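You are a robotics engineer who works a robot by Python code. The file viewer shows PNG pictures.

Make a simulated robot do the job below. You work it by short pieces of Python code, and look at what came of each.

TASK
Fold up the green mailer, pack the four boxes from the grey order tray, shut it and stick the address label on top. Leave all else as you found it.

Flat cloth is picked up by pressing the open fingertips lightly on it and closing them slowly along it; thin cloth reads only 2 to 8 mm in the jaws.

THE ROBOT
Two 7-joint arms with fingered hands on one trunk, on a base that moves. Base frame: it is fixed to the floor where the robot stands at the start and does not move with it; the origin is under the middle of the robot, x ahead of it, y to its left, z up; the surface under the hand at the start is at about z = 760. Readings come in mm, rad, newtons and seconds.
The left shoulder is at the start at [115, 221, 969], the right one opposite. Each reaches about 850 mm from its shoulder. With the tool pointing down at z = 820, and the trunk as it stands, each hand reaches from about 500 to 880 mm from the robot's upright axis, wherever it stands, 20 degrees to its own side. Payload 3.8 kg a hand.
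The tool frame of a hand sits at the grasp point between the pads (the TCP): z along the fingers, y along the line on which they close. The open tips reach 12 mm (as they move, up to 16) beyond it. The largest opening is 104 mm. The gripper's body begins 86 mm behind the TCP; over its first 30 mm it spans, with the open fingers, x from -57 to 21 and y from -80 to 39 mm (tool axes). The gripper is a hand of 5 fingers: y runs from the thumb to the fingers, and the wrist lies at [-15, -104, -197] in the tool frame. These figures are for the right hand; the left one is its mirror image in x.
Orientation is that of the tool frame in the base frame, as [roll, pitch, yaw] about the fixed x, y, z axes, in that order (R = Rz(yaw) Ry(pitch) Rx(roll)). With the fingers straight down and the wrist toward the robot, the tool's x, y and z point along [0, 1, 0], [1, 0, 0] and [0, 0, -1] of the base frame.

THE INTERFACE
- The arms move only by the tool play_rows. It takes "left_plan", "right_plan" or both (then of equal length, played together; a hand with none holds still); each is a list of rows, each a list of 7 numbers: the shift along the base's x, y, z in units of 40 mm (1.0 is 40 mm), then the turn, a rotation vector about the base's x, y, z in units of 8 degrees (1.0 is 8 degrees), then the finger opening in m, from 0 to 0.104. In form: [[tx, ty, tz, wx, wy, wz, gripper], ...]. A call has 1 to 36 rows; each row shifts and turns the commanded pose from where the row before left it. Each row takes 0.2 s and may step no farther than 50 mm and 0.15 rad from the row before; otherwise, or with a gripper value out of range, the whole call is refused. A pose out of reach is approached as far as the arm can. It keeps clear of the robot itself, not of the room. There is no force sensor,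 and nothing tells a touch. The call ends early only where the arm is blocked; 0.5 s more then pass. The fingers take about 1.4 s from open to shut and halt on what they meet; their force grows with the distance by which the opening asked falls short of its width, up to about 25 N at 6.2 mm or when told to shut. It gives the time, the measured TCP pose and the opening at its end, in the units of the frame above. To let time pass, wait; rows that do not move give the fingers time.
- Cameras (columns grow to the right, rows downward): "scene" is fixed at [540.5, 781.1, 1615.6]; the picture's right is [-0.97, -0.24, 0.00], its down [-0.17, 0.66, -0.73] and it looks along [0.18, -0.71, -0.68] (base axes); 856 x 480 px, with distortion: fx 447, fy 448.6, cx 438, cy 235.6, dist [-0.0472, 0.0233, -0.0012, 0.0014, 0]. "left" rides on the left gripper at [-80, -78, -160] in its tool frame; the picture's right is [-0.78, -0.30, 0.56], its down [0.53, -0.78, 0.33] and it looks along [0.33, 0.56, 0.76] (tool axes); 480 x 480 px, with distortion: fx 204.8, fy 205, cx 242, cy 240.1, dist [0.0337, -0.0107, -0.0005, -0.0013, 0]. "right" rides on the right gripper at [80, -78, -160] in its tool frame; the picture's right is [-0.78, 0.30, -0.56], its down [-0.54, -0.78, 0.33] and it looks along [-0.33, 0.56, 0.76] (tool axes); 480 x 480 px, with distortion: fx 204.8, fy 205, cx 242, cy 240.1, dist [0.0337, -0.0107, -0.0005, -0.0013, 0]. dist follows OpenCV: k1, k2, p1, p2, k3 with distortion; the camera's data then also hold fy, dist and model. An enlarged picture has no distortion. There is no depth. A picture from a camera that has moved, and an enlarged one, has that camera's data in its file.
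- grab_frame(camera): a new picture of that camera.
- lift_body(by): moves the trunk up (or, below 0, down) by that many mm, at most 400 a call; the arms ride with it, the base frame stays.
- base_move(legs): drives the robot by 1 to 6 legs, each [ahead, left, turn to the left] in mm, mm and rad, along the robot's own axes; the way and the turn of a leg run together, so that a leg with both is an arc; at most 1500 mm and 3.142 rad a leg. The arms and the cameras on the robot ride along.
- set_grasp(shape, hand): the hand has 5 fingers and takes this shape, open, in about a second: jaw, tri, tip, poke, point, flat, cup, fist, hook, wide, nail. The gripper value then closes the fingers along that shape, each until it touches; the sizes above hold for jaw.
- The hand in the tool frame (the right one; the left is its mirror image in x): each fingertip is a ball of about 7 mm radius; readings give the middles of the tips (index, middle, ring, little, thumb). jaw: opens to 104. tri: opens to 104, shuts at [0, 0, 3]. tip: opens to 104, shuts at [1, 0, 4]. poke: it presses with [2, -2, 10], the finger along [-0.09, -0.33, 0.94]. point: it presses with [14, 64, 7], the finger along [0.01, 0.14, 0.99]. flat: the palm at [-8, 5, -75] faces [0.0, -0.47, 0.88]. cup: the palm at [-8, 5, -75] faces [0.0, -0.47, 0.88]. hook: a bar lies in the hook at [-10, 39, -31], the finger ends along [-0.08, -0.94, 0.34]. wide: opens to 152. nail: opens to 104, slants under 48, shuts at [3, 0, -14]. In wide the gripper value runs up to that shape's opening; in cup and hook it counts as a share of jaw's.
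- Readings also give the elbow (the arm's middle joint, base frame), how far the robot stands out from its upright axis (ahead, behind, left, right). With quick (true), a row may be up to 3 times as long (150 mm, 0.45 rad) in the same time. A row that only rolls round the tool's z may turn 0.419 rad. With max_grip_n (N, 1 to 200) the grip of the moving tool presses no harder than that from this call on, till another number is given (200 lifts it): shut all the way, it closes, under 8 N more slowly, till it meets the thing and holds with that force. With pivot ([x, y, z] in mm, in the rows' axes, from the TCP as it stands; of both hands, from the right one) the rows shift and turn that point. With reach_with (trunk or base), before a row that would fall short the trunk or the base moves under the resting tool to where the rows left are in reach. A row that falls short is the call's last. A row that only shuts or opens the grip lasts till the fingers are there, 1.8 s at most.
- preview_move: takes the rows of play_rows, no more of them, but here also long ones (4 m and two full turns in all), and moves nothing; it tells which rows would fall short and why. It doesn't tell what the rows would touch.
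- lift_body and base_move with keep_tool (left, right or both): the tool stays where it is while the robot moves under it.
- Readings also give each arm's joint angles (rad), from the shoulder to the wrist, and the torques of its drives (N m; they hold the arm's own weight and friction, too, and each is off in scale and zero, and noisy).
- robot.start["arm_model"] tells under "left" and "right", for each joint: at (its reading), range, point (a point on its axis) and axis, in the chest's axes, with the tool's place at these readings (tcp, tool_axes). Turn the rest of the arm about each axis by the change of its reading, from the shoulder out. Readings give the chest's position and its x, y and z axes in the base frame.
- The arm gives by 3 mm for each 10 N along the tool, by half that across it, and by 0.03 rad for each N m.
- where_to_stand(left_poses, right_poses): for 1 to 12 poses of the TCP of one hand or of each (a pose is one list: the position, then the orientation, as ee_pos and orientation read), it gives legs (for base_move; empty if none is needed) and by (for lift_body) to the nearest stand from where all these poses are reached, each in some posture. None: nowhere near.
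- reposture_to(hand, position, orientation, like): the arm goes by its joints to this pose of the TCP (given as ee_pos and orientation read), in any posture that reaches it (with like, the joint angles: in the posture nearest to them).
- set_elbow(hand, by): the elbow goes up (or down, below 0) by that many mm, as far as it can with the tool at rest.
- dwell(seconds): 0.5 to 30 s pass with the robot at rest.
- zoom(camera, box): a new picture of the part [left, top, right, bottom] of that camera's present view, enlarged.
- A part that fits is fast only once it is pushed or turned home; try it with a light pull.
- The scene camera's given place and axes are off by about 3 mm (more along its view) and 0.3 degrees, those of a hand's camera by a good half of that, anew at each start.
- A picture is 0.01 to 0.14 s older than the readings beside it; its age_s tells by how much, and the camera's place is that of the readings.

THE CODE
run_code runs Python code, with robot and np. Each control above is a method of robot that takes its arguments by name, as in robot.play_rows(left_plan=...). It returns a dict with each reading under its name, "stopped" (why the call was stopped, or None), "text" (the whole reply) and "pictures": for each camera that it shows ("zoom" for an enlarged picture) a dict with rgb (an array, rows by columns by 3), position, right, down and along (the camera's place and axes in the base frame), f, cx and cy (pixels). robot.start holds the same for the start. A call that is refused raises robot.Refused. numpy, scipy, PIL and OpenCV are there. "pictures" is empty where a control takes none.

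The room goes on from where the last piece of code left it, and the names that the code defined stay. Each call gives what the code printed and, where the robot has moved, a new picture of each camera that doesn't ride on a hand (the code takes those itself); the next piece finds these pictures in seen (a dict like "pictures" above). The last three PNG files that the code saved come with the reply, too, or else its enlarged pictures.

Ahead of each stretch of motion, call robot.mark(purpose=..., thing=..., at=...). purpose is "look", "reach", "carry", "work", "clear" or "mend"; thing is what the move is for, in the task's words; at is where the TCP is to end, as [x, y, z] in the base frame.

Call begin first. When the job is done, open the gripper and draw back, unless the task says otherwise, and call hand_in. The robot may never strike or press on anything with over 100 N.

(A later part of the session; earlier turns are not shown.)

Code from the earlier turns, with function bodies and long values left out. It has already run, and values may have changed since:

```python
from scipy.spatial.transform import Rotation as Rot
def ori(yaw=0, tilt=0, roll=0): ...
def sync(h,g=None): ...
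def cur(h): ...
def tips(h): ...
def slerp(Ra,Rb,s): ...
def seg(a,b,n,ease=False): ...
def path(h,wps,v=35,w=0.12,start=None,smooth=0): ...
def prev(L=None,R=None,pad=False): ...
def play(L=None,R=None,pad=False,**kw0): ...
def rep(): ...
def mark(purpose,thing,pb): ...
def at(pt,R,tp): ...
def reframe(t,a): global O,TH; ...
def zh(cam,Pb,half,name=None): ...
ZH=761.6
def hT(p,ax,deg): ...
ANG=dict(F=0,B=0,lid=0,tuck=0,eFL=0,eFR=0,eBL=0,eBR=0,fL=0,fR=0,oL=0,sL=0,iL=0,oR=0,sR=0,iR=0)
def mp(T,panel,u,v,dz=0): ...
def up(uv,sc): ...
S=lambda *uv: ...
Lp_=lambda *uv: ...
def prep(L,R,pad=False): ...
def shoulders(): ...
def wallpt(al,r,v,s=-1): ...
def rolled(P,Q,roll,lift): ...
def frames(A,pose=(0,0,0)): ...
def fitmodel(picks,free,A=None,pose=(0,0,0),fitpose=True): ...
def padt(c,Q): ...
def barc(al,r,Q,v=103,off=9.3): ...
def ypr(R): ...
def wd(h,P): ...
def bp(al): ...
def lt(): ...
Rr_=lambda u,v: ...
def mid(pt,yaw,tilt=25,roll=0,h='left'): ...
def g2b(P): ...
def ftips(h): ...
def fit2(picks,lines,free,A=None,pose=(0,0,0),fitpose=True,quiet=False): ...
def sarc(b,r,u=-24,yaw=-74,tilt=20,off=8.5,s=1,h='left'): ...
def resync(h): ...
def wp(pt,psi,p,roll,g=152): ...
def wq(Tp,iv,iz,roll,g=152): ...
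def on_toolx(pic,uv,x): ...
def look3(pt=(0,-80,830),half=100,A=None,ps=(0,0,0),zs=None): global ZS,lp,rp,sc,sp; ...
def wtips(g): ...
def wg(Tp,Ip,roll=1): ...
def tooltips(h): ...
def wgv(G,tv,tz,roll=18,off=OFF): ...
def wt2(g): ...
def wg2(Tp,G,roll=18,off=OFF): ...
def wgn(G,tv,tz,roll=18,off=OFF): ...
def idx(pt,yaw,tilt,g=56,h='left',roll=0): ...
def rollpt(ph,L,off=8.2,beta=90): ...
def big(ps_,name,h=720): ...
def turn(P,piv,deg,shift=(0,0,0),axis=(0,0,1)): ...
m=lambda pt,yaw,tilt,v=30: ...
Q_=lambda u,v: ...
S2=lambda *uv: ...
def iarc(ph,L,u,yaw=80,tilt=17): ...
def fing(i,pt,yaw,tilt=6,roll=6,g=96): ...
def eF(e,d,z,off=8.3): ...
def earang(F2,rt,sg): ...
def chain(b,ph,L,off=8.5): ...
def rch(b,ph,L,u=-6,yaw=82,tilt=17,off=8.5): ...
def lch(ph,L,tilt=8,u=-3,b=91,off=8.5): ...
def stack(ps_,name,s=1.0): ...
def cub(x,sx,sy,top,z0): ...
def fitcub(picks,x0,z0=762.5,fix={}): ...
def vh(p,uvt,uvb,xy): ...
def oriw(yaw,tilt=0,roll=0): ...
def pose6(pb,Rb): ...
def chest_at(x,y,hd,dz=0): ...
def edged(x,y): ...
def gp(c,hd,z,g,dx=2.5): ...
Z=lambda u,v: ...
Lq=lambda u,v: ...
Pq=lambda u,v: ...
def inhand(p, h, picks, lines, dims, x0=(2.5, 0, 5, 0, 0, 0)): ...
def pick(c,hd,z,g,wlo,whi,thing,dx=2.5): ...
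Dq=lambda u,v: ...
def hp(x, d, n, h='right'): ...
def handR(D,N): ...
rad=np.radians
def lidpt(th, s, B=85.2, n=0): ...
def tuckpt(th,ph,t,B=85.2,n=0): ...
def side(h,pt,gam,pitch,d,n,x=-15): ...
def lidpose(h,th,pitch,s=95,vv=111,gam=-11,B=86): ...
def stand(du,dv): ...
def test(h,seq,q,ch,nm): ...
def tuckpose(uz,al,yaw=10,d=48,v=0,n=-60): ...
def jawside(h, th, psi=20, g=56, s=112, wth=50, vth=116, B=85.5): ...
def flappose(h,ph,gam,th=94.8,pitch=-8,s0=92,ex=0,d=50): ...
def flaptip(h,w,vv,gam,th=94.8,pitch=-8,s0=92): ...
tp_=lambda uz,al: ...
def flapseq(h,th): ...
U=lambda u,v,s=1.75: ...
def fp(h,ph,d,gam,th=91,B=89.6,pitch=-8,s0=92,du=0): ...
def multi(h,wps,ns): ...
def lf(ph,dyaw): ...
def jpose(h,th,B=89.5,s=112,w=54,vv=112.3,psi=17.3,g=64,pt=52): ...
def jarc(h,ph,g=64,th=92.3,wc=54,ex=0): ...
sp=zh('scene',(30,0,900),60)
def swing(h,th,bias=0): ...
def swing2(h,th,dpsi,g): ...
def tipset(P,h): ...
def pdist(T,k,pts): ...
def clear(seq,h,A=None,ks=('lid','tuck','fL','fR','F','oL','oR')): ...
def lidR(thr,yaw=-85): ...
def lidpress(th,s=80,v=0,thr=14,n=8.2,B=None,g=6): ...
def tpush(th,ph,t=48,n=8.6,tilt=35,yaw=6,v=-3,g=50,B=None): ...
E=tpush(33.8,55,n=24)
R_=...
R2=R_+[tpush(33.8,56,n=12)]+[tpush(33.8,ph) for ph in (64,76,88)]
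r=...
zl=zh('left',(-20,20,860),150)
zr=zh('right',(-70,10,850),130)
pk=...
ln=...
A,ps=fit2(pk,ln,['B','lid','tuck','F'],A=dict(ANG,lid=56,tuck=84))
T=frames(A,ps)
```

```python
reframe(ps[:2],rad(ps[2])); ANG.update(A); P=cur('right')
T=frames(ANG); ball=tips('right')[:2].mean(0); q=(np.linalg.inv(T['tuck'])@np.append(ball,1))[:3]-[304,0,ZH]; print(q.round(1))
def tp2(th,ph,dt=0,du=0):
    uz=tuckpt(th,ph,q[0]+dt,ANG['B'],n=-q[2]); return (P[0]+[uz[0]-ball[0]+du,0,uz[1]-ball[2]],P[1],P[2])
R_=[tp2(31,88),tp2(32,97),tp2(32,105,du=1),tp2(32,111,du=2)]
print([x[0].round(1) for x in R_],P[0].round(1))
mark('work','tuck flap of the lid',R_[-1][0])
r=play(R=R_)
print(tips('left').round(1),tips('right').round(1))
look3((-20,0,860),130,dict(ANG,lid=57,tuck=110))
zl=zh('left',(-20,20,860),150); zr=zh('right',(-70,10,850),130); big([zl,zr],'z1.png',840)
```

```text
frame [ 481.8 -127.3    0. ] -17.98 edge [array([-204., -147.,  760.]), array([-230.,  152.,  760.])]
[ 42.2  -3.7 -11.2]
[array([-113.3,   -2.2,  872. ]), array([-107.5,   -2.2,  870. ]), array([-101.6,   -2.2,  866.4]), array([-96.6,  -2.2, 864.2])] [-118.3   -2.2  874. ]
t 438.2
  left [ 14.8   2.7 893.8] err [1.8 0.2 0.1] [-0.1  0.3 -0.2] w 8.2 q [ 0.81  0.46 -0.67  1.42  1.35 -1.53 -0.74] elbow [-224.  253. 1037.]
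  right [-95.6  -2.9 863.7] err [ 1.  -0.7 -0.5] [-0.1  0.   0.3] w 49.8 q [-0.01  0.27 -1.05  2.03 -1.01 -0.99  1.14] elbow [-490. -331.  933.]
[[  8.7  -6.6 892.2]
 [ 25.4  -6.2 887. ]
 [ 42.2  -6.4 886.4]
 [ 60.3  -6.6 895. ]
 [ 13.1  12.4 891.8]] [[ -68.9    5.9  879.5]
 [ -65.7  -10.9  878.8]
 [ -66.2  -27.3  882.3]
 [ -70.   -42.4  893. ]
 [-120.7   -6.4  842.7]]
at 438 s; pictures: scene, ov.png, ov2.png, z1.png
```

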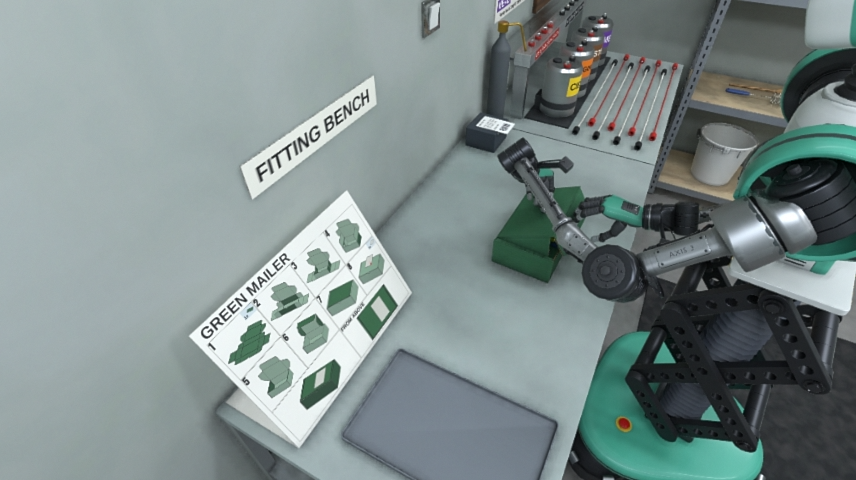

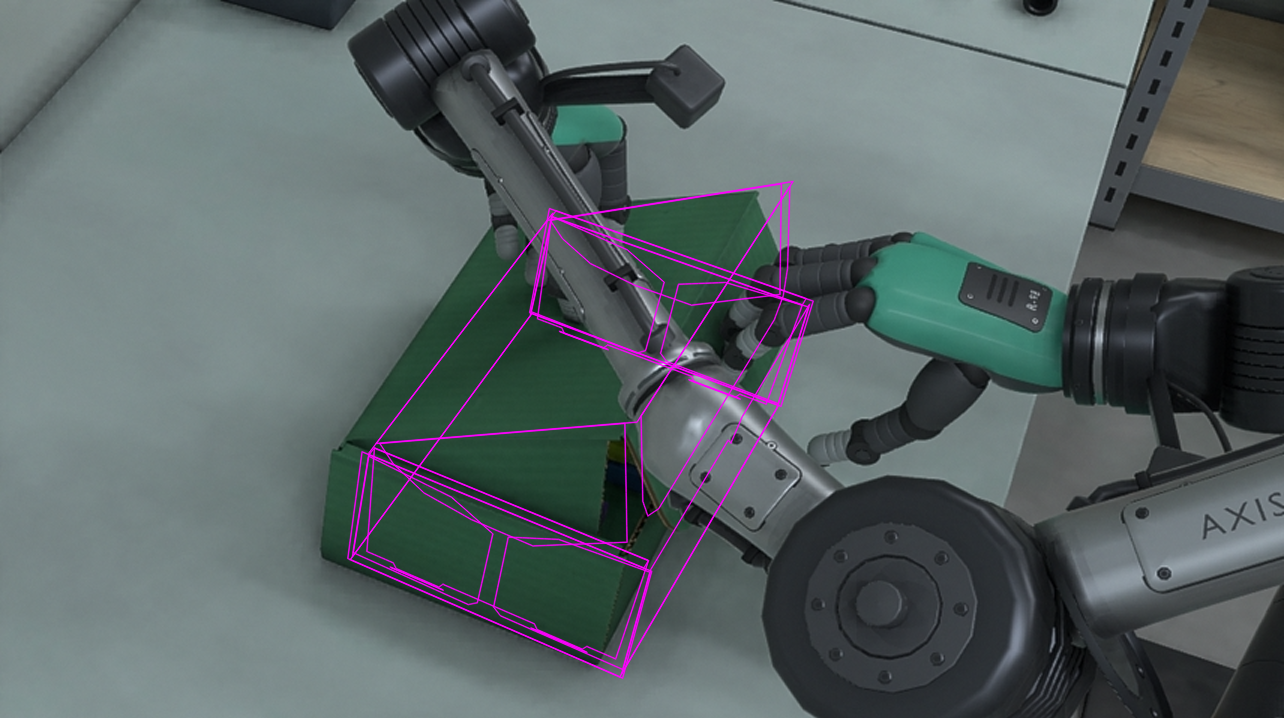

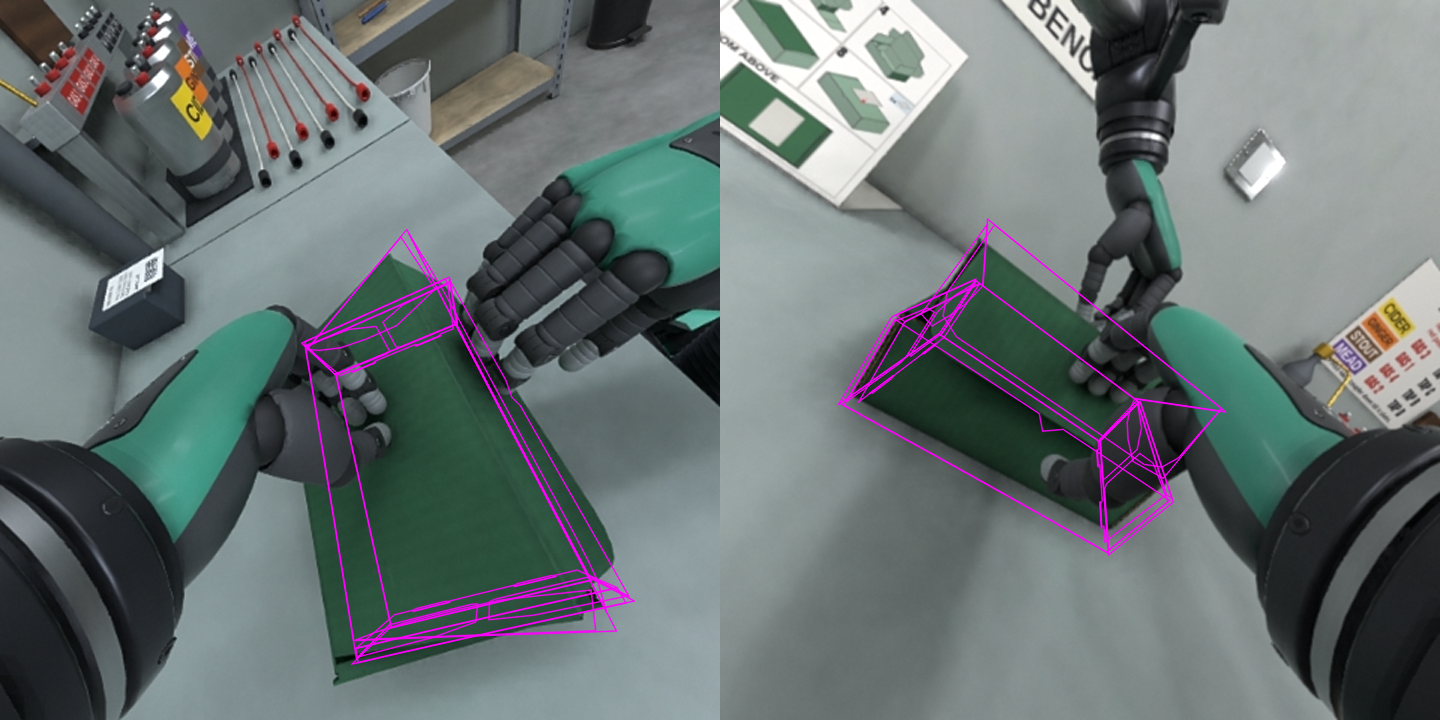

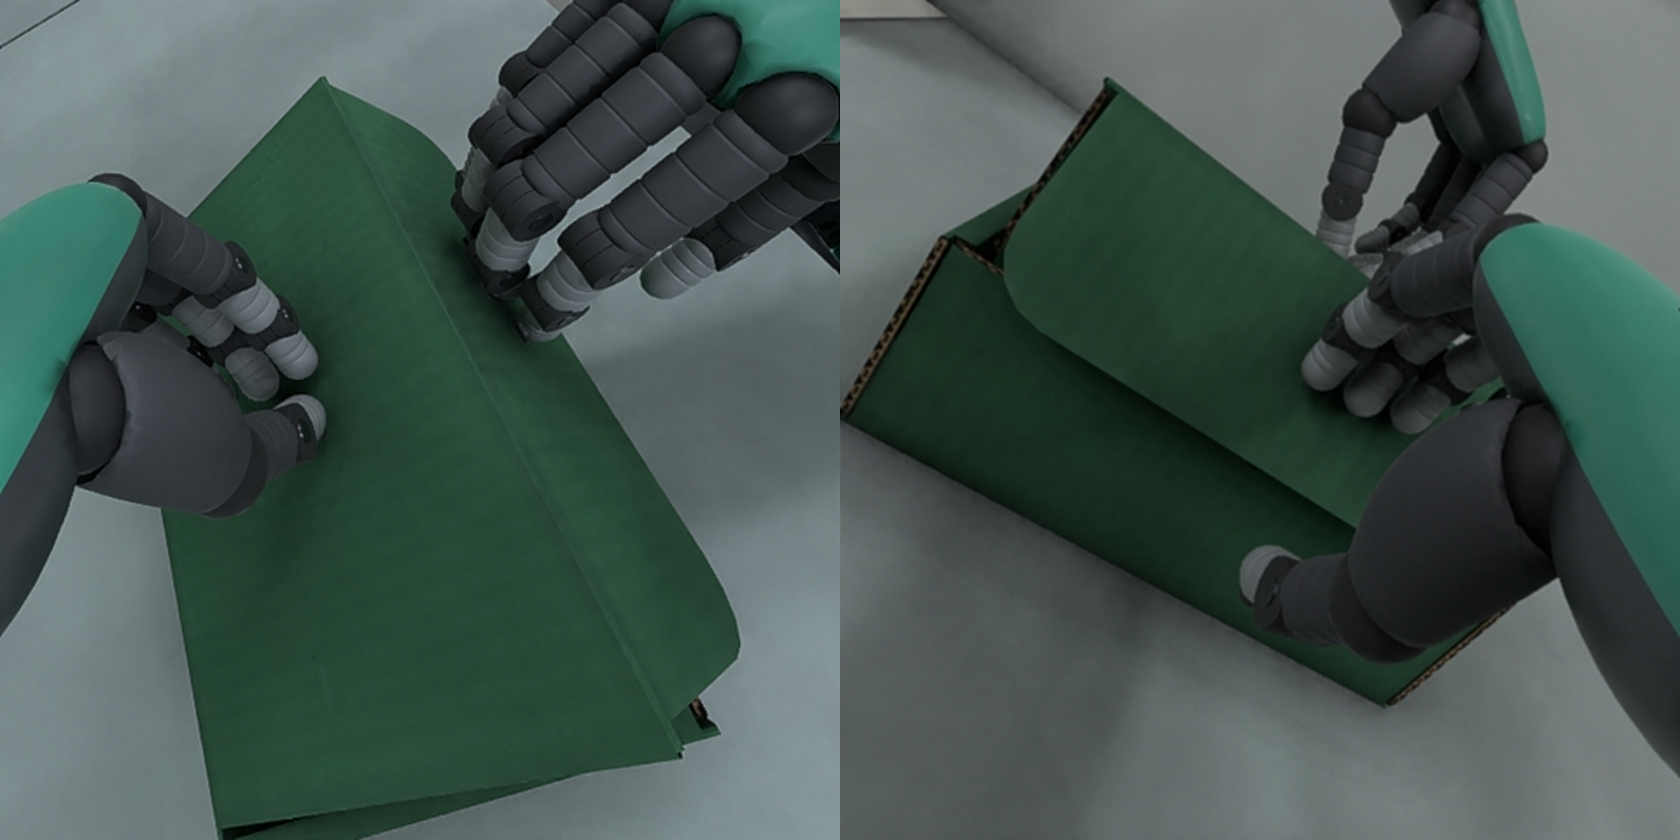

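```python
pk=[(zl,U(323,76),'lid',304,-110),(zl,U(683,755),'lid',304,110),(zl,U(720,733),'oL',-78,199.4),(zl,U(221,829),'lid',155,110),
    (zr,U(1107-840,77),'lid',304,110),(zr,U(941-840,236),'oL',-78,199.4),(zr,U(1385-840,708),'oR',-78,-120.5),
    (sp,S(321,556),'oL',78,120.5),(sp,S(599,668),'oL',-78,120.5),(sp,S(331,450),'oL',78,199.4),(sp,S(756,192),'lid',304,-110)]
ln=[(zl,U(620,429),'tuck',(376.5,85),(376.5,-85)),(zl,U(690,536),'tuck',(376.5,85),(376.5,-85)),(zr,U(1100-840,370),'tuck',(376.5,85),(376.5,-85)),(zr,U(1330-840,511),'tuck',(376.5,85),(376.5,-85)),
    (zr,U(985-840,259),'F',(-154.5,118),(-154.5,-118))]
A,ps=fit2(pk,ln,['B','lid','tuck'],A=dict(ANG,lid=62,tuck=84),pose=(15,0,0))
T=frames(A,(0,0,0)); print(180-A['B']-A['lid'],'tuck hinge',mp(T,'tuck',304,0).round(1),'tip',mp(T,'tuck',376.5,0).round(1),'wall',mp(T,'F',-154.5,50).round(1))
T=frames(A,ps)
print([(np.linalg.inv(T['tuck'])@np.append(t,1))[:3].round(1)-[304,0,ZH] for t in tips('right')[:3]])
print([(np.linalg.inv(T['lid'])@np.append(t,1))[:3].round(1)-[155,0,ZH] for t in tips('left')[[0,1,4]]])
```

```text
pose [18.7  2.7  2.7] {'B': 91.0, 'lid': 63.5, 'tuck': 83.8} res [0.7 1.3 1.2 0.5 0.4 1.8 0.8 0.4 1.1 1.2 0.5] [ 0.3 -0.3 -0.9 -0.2  0.7]
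25.46522694834082 tuck hinge [-59.4   0.  904.2] tip [-97.5   0.  842.4] wall [-77.   50.  839.6]
[array([ 35.6,   7.3, -10.9]), array([34.9, -9.6, -8.5]), array([ 32.7, -26. , -11.4])]
[array([ 99.7,  -8.8, -10.2]), array([ 82.3,  -9.2, -12.7]), array([ 94.7,   9.9, -12.1])]
at 438 s; pictures: none, as the robot has not moved
```

```python
reframe(ps[:2],rad(ps[2])); ANG.update(A); print(shoulders()); sync('left',0.006); sync('right',0.050)
PLc=cur('left'); PRc=cur('right'); QS=ori(-85,0)
L_=path('left',[(PLc[0]+[8,0,12],PLc[1],10,15),((70,0,890),slerp(PLc[1],QS,0.7),34,32),((102,0,860),QS,40,30),((98,0,830),QS,40,22),((89,0,826),QS,40,6)],smooth=1)
def span(th,ph,t=48,n=8.5,tilt=10,yaw=3,v=0,g=70,B=None):
    uz=tuckpt(th,ph,t,B or ANG['B'],n=n); Q=ori(yaw,tilt); return (at((uz[0],v,uz[1]),Q,(0,-g/2-7,3)),Q,g)
E=span(28,55,n=24)
R_=path('right',[(PRc[0]+[-8,0,16],PRc[1],52,9),(PRc[0]+[-10,0,45],slerp(PRc[1],E[1],0.3),60,15),((-95,0,928),slerp(PRc[1],E[1],0.8),70,15),E+(14,)],smooth=1)
print(len(L_),len(R_),E[0].round(0),wd('left',L_[-1]),wd('right',E))
clear(R_,'right',dict(ANG,tuck=56,lid=61),('lid','tuck','F')); clear(L_,'left',None,('lid','B'))
pv=prev(L_,R_,pad=True)
```

```text
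frame [ 500.5 -130.5    0. ] -15.28 edge [array([-230., -139.,  760.]), array([-241.,  161.,  760.])]
[array([-431.,  231., 1207.]), array([-499., -206., 1228.])]
10 9 [-69.   2. 920.] (np.float64(571.0), array([  95.,  105., 1023.])) (np.float64(372.0), array([-205.,  -20., 1096.]))
[-118.   -0.  872.] 51 tuck 2 -6.3 | [-122.   -0.  881.] 52 tuck 1 -3.6 | [-123.   -0.  894.] 56 tuck 1 7.0 | [-122.   -0.  907.] 60 tuck 1 14.9 | [-115.   -0.  915.] 63 tuck 1 16.3 | [-105.   -0.  922.] 67 tuck 1 14.4 | [-94.   0. 925.] 70 tuck 0 14.7 | [-82.   1. 924.] 70 lid 0 16.1 | [-69.   2. 920.] 70 tuck 4 16.7 | 
[  8.   0. 901.] 10 lid 0 13.0 | [ 26.   0. 901.] 18 lid 0 20.0 | [ 48.   0. 895.] 26 lid 0 24.6 | [ 69.   0. 888.] 34 lid 0 26.5 | [ 86.   0. 875.] 37 lid 0 22.7 | [ 98.   0. 860.] 40 B 0 16.4 | [100.   0. 845.] 40 lid 0 13.1 | [ 97.   0. 833.] 40 B 0 10.3 | [ 94.   0. 828.] 40 B 0 6.3 | [ 89.   0. 826.] 40 B 0 1.7 | 
preview 10 rows: every row is in reach
left fingertips at the last pose, as now bent (base frame): [[579.0, -161.0, 822.0], [595.0, -165.0, 821.0], [611.0, -168.0, 825.0], [626.0, -173.0, 837.0], [588.0, -143.0, 823.0]]
right fingertips at the last pose, as now bent (base frame): [[467.0, -111.0, 922.0], [463.0, -127.0, 922.0], [460.0, -143.0, 926.0], [457.0, -158.0, 938.0], [403.0, -103.0, 911.0]]
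at 438 s; pictures: scene
```

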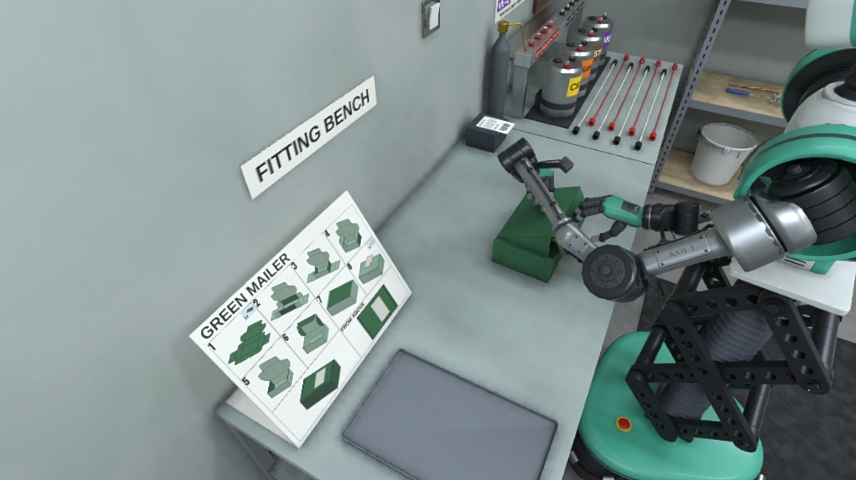

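```python
R1=path('right',[(PRc[0]+[-8,0,16],PRc[1],52,6),(PRc[0]+[-12,0,48],slerp(PRc[1],E[1],0.3),60,7)],smooth=1)
mark('mend','green mailer, stop behind it',L_[-1][0])
r=play(L_,R1,pad=True)
print(tips('left').round(1),tips('right').round(1))
look3((-20,0,860),130,dict(ANG,lid=59,tuck=56))
zl=zh('left',(20,20,860),150); zr=zh('right',(-70,10,860),130); big([zl,zr],'z1.png',840)
```

```text
t 440.7
  left [ 8.680e+01 -1.000e-01  8.262e+02] err [-2.2 -0.1  0.2] [ 0.1 -0.1  0.1] w 37.9 q [ 0.86  0.35 -0.69  1.08  1.21 -1.25 -1.04] elbow [-217.  227. 1040.]
  right [-126.7    1.4  910.4] err [-0.2  1.7 -1.3] [-0.3  0.1 -0.2] w 59.7 q [-0.01  0.2  -1.02  2.2  -0.78 -1.18  0.85] elbow [-523. -291.  929.]
[[ 82.2 -27.4 822.6]
 [100.2 -26.  822.4]
 [116.1 -24.5 825.1]
 [131.5 -25.5 837.8]
 [ 85.6  28.3 823.3]] [[-9.200e+01  9.900e+00  9.241e+02]
 [-9.090e+01 -7.700e+00  9.234e+02]
 [-9.260e+01 -2.330e+01  9.274e+02]
 [-9.520e+01 -3.790e+01  9.396e+02]
 [-1.591e+02  1.000e-01  8.905e+02]]
at 441 s; pictures: scene, ov.png, ov2.png, z1.png
```

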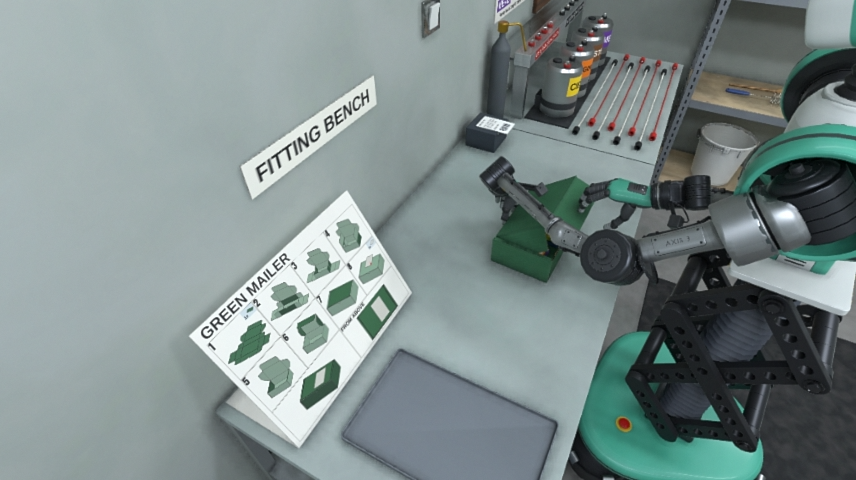

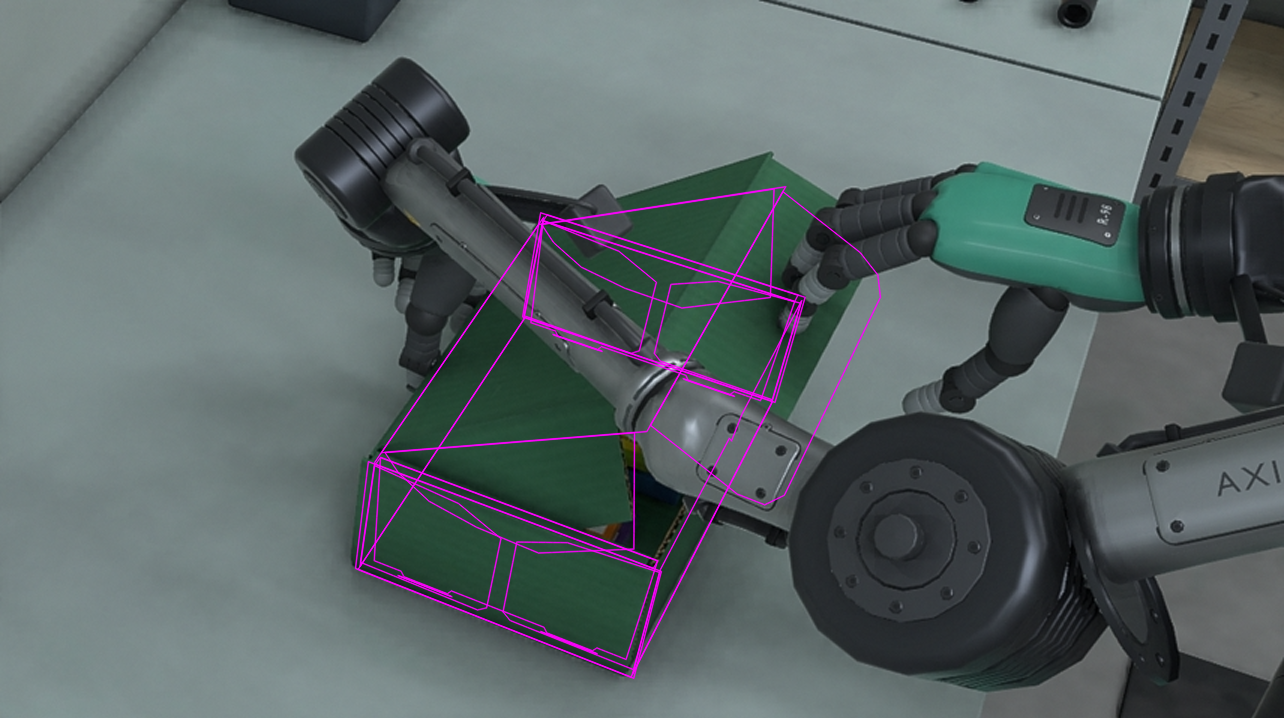

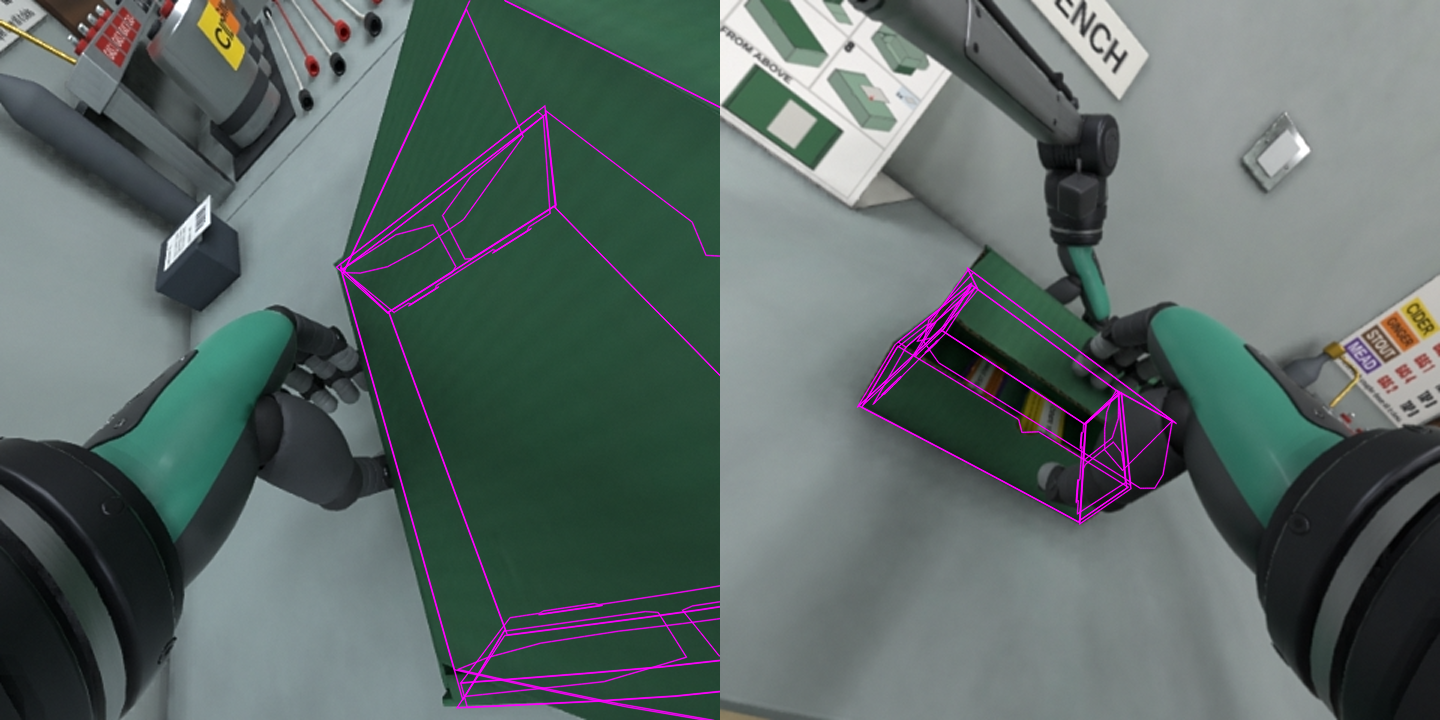

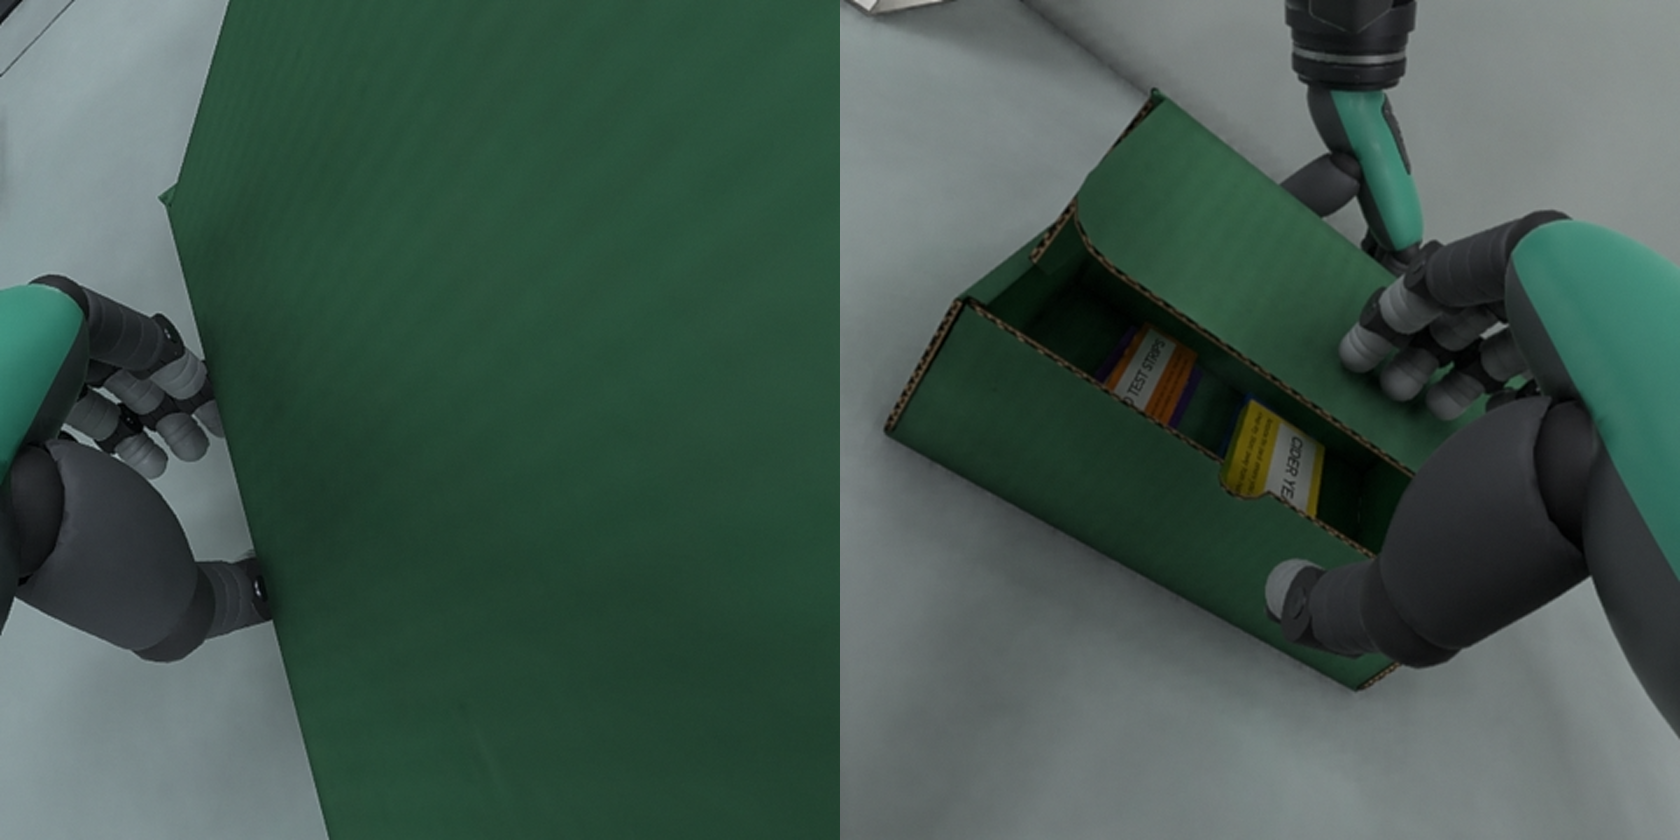

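```python
import inspect
A=dict(ANG); A['lid']=180-91-39; A['tuck']=58
look3((0,0,870),110,A)
zl=zh('left',(-60,0,900),110); zr=zh('right',(-70,0,880),110)
big([zl,zr],'z1.png',840)
rep(); print(tips('right').round(0)); print(tips('left').round(0))
```

```text
t 440.7
  left [ 8.680e+01 -1.000e-01  8.262e+02] err [-2.2 -0.1  0.2] [ 0.1 -0.1  0.1] w 37.9 q [ 0.86  0.35 -0.69  1.08  1.21 -1.25 -1.04] elbow [-217.  227. 1040.]
  right [-126.7    1.4  910.4] err [-0.2  1.7 -1.3] [-0.3  0.1 -0.2] w 59.7 q [-0.01  0.2  -1.02  2.2  -0.78 -1.18  0.85] elbow [-523. -291.  929.]
[[ -92.   10.  924.]
 [ -91.   -8.  923.]
 [ -93.  -23.  927.]
 [ -95.  -38.  940.]
 [-159.    0.  891.]]
[[ 82. -27. 823.]
 [100. -26. 822.]
 [116. -24. 825.]
 [131. -26. 838.]
 [ 86.  28. 823.]]
at 441 s; pictures: ov.png, ov2.png, z1.png
```

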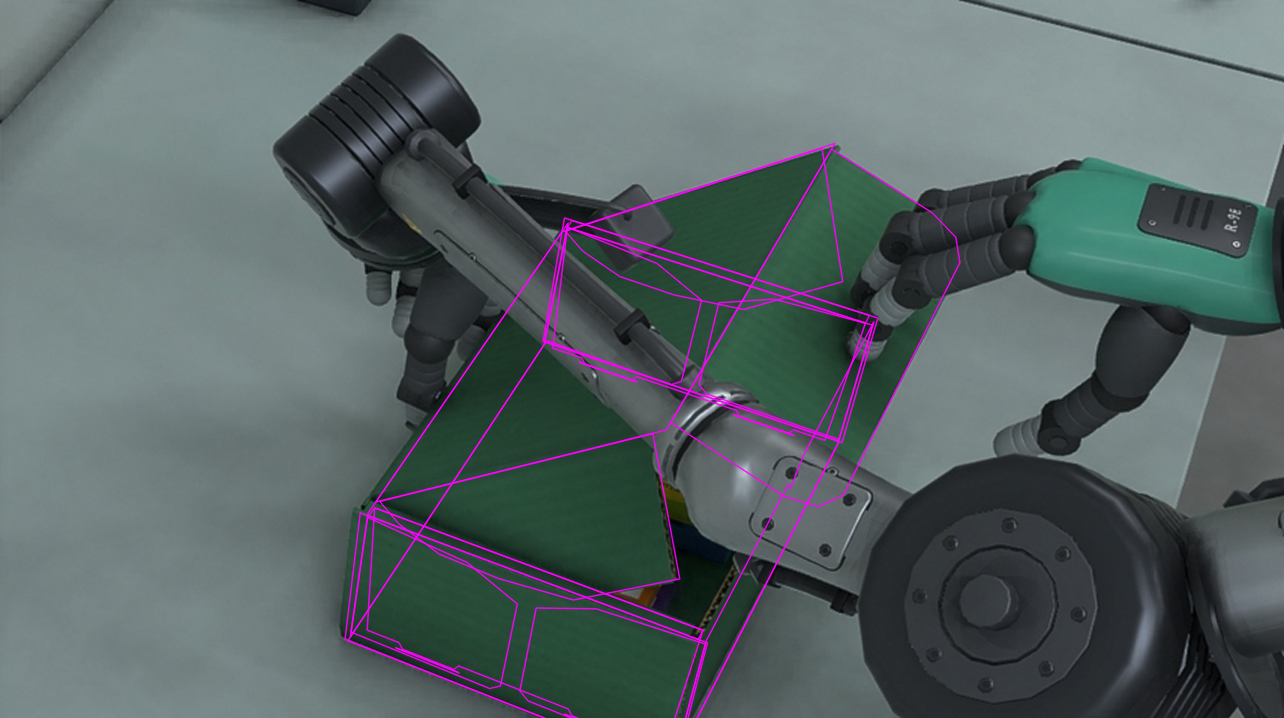

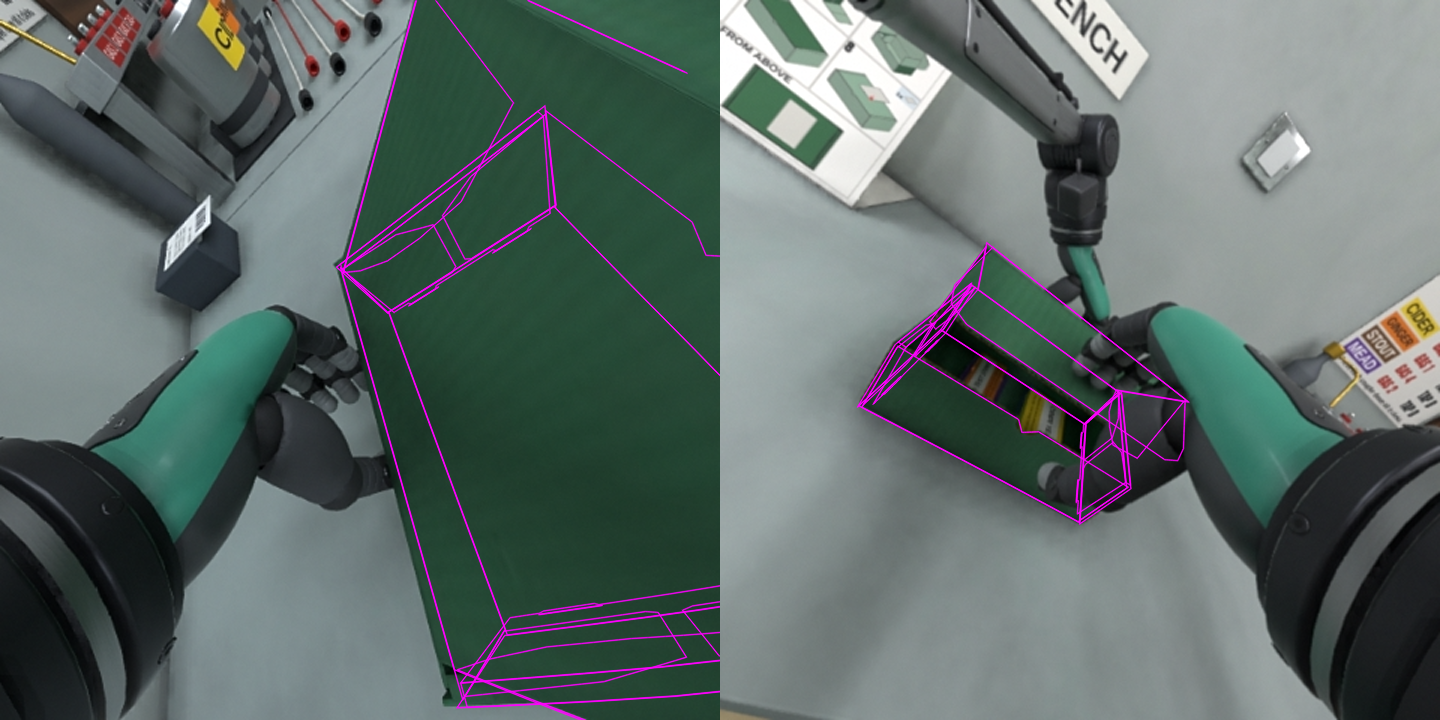

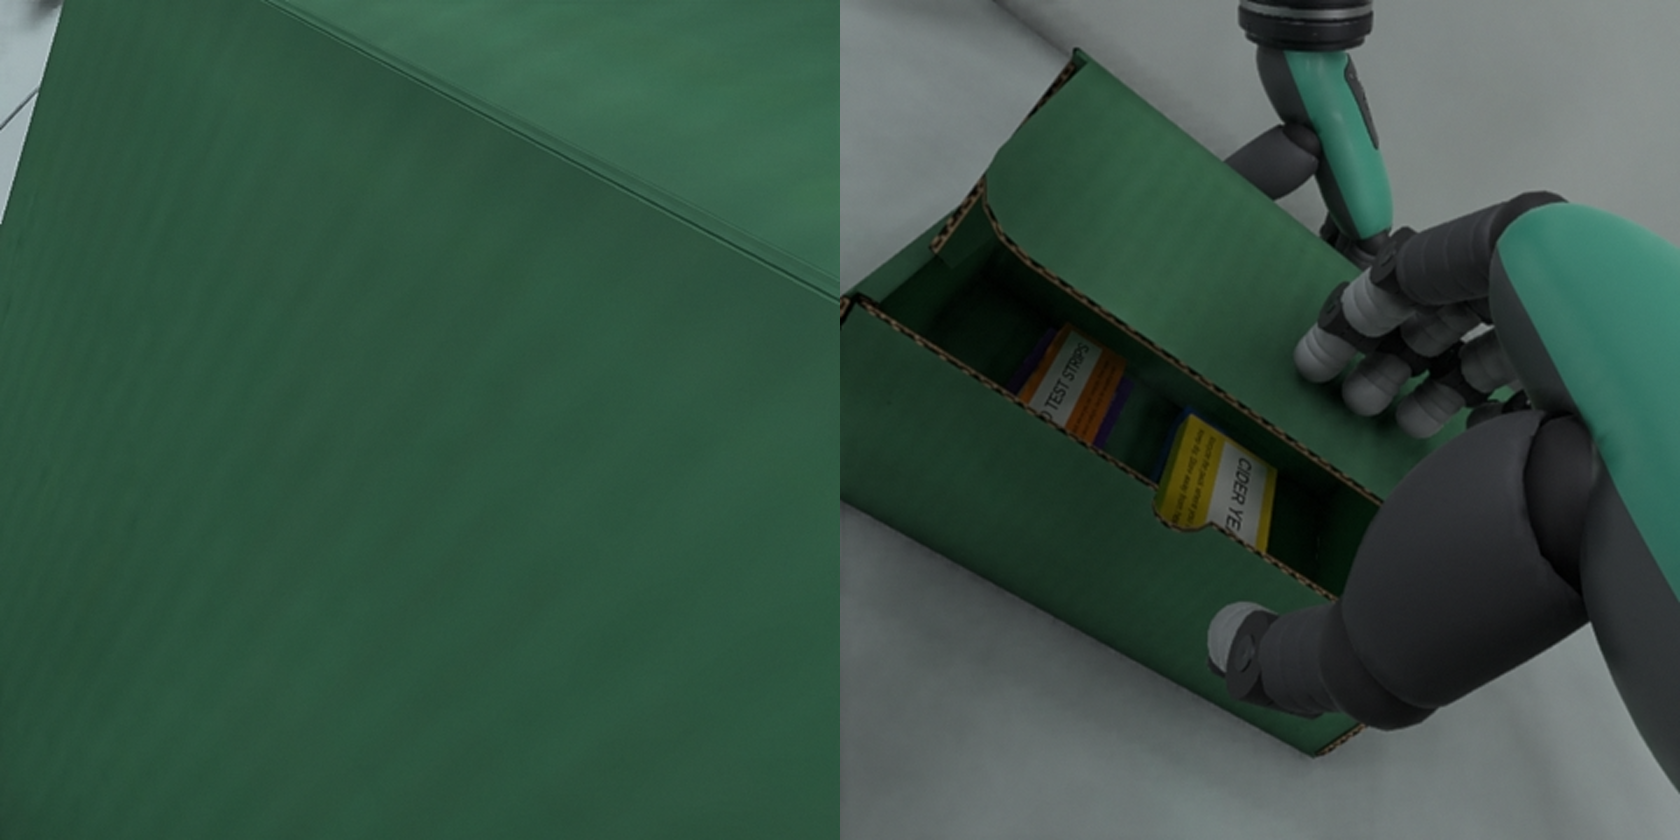

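```python
ANG.update(lid=50,tuck=58)
def fing(u,z,tilt,g,v=1,yaw=3):
    Q=ori(yaw,tilt); return (at((u,v,z),Q,(0,g/2+7,4)),Q,g)
print(cur('right')[0], np.degrees(Rot.from_matrix(cur('right')[1]@ori(3,27).T).as_rotvec()).round(1))
W=[fing(-72,938,20,64,v=2),fing(-42,947,9,70,v=1)]
Rp=multi('right',W,[2,2])
clear(Rp,'right')
for P in Rp: print(tipset(P,'right')[[0,4]].round(0).tolist())
Rall=Rp+seg(Rp[-1],span(39,58,t=50,n=9,tilt=8),2)
for th,ph,tl in ((39,75,12),(38,92,18),(36,108,24),(30,108,28),(24,108,30)):
    Rall+=seg(Rall[-1],span(th,ph,t=50,tilt=tl),2)
    print(th,ph,tipset(Rall[-1],'right')[[0,4]].round(0).tolist(), 'tip',tuckpt(th,ph,72.5,91).round(1))
pv=prev(None,Rall); print(pv['text'][:900])
```

```text
[-1.26487768e+02 -2.45351535e-01  9.11700000e+02] [-0.  -0.5  0.2]
[-118.   -0.  920.] 62 tuck 1 3.0 | [-110.    0.  928.] 64 tuck 1 5.8 | [-97.  -1. 936.] 67 tuck 1 5.2 | [-84.  -1. 944.] 70 lid 1 5.0 | 
[[-82.0, 8.0, 932.0], [-152.0, -2.0, 902.0]]
[[-72.0, 8.0, 938.0], [-146.0, -2.0, 912.0]]
[[-57.0, 7.0, 943.0], [-135.0, -3.0, 923.0]]
[[-42.0, 7.0, 947.0], [-125.0, -3.0, 935.0]]
39 75 [[-4.0, 10.0, 928.0], [-86.0, -0.0, 911.0]] tip [-99.3 891.2]
38 92 [[1.0, 10.0, 921.0], [-79.0, 0.0, 896.0]] tip [-84.9 873.2]
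36 108 [[8.0, 10.0, 916.0], [-69.0, 0.0, 883.0]] tip [-67.8 858.7]
30 108 [[2.0, 10.0, 906.0], [-73.0, 0.0, 867.0]] tip [-69.  843.7]
24 108 [[-2.0, 10.0, 893.0], [-75.0, 0.0, 852.0]] tip [-68.6 828.6]
preview 16 rows: every row is in reach
right fingertips at the last pose, as now bent (base frame): [[497.0, -119.0, 891.0], [493.0, -136.0, 891.0], [487.0, -151.0, 894.0], [480.0, -165.0, 906.0], [431.0, -111.0, 854.0]]
every row is in reach
right fingertips at the last pose, as now bent (base frame): [[497.0, -119.0, 891.0], [493.0, -136.0, 891.0], [487.0, -151.0, 894.0], [480.0, -165.0, 906.0], [431.0, -111.0, 854.0]]
at 441 s; pictures: scene
```

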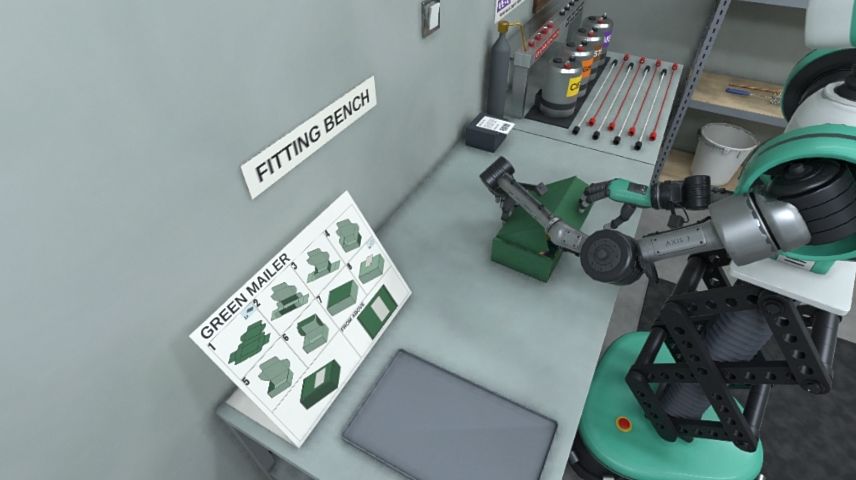

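```python
mark('reach','mailer tuck flap',span(39,58,t=50,n=9,tilt=8)[0])
play(None,Rp)
look3((0,0,870),110,ANG)
print(tips('right').round(0))
```

```text
t 442.4
  left [ 87.4   2.2 826.1] err [-1.6  2.2  0.1] [ 0.1  0.  -0. ] w 39.2 q [ 0.86  0.35 -0.69  1.08  1.21 -1.25 -1.04] elbow [-217.  227. 1040.]
  right [-83.5  -1.1 945. ] err [0.6 0.1 0.6] [-0.2 -0.1  0.1] w 69.3 q [ 0.32  0.01 -0.88  2.11 -0.3  -1.6   0.62] elbow [-421. -253.  942.]
[[ -42.    7.  948.]
 [ -41.  -10.  948.]
 [ -41.  -27.  952.]
 [ -40.  -41.  964.]
 [-125.   -3.  935.]]
at 442 s; pictures: scene, ov.png, ov2.png
```

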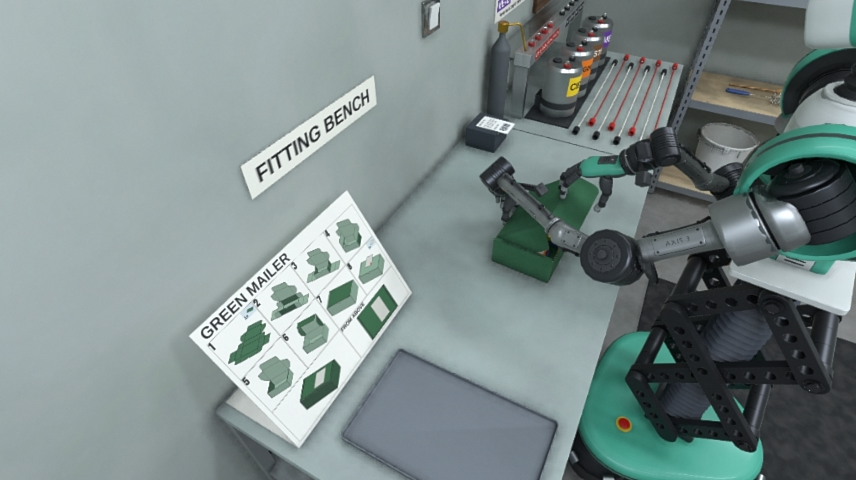

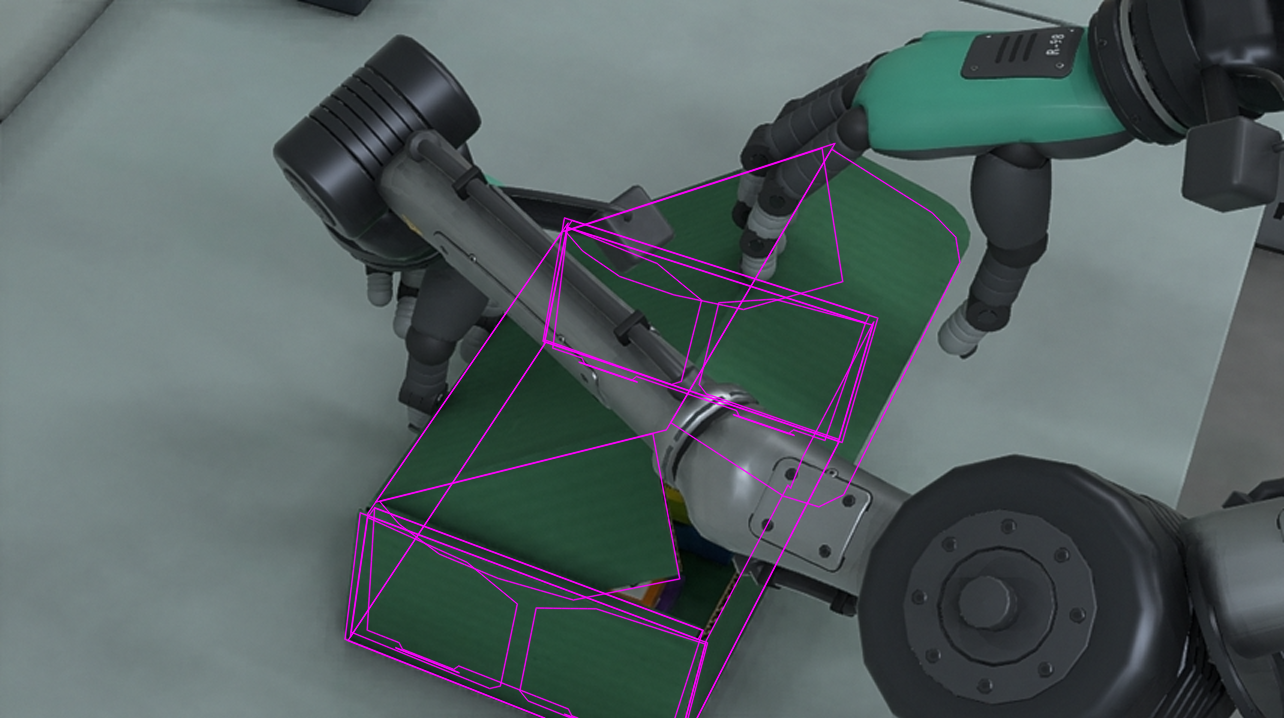

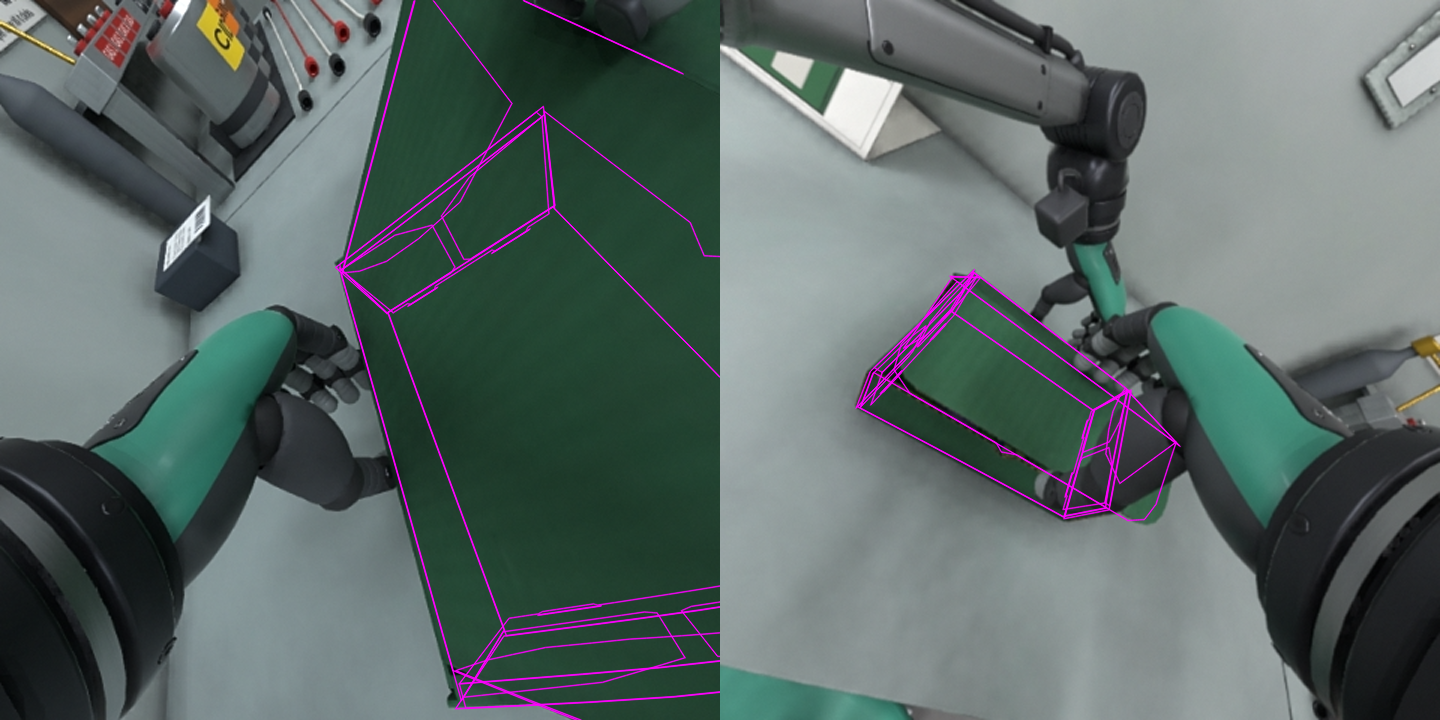

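```python
W=[span(40,53,t=52,n=9,tilt=8),span(40,68,t=52,tilt=11),span(39.5,82,t=52,tilt=15),span(39,95,t=52,tilt=19),span(37,108,t=52,tilt=24)]
Rp=multi('right',W,[2,2,2,2,2])
for P in W: print(tipset(P,'right')[[0,4]].round(0).tolist())
mark('work','mailer tuck flap',W[-1][0])
play(None,Rp)
A=dict(ANG); A.update(lid=180-91-37,tuck=108)
look3((0,0,870),110,A)
print(tips('right').round(0))
zr=zh('right',(-70,0,860),110); big([zr],'z1.png',840)
```

```text
[[-9.0, 10.0, 944.0], [-92.0, 0.0, 933.0]]
[[-7.0, 10.0, 934.0], [-89.0, 0.0, 919.0]]
[[-3.0, 10.0, 927.0], [-84.0, 0.0, 906.0]]
[[3.0, 10.0, 922.0], [-77.0, 0.0, 895.0]]
[[8.0, 10.0, 917.0], [-69.0, 0.0, 883.0]]
t 444.9
  left [ 87.    2.1 826.1] err [-2.   2.1  0.1] [ 0.1  0.  -0. ] w 39.1 q [ 0.86  0.35 -0.69  1.08  1.21 -1.25 -1.05] elbow [-217.  227. 1040.]
  right [-34.4   2.9 903.2] err [-2.6  0.9  0. ] [-0.3  0.3 -0.1] w 70.4 q [ 0.39  0.18 -1.02  1.95 -0.44 -1.25  0.93] elbow [-407. -301.  947.]
[[  5.  11. 917.]
 [  6.  -6. 917.]
 [  7. -22. 921.]
 [  3. -37. 932.]
 [-72.   1. 883.]]
at 445 s; pictures: scene, ov.png, ov2.png, z1.png
```

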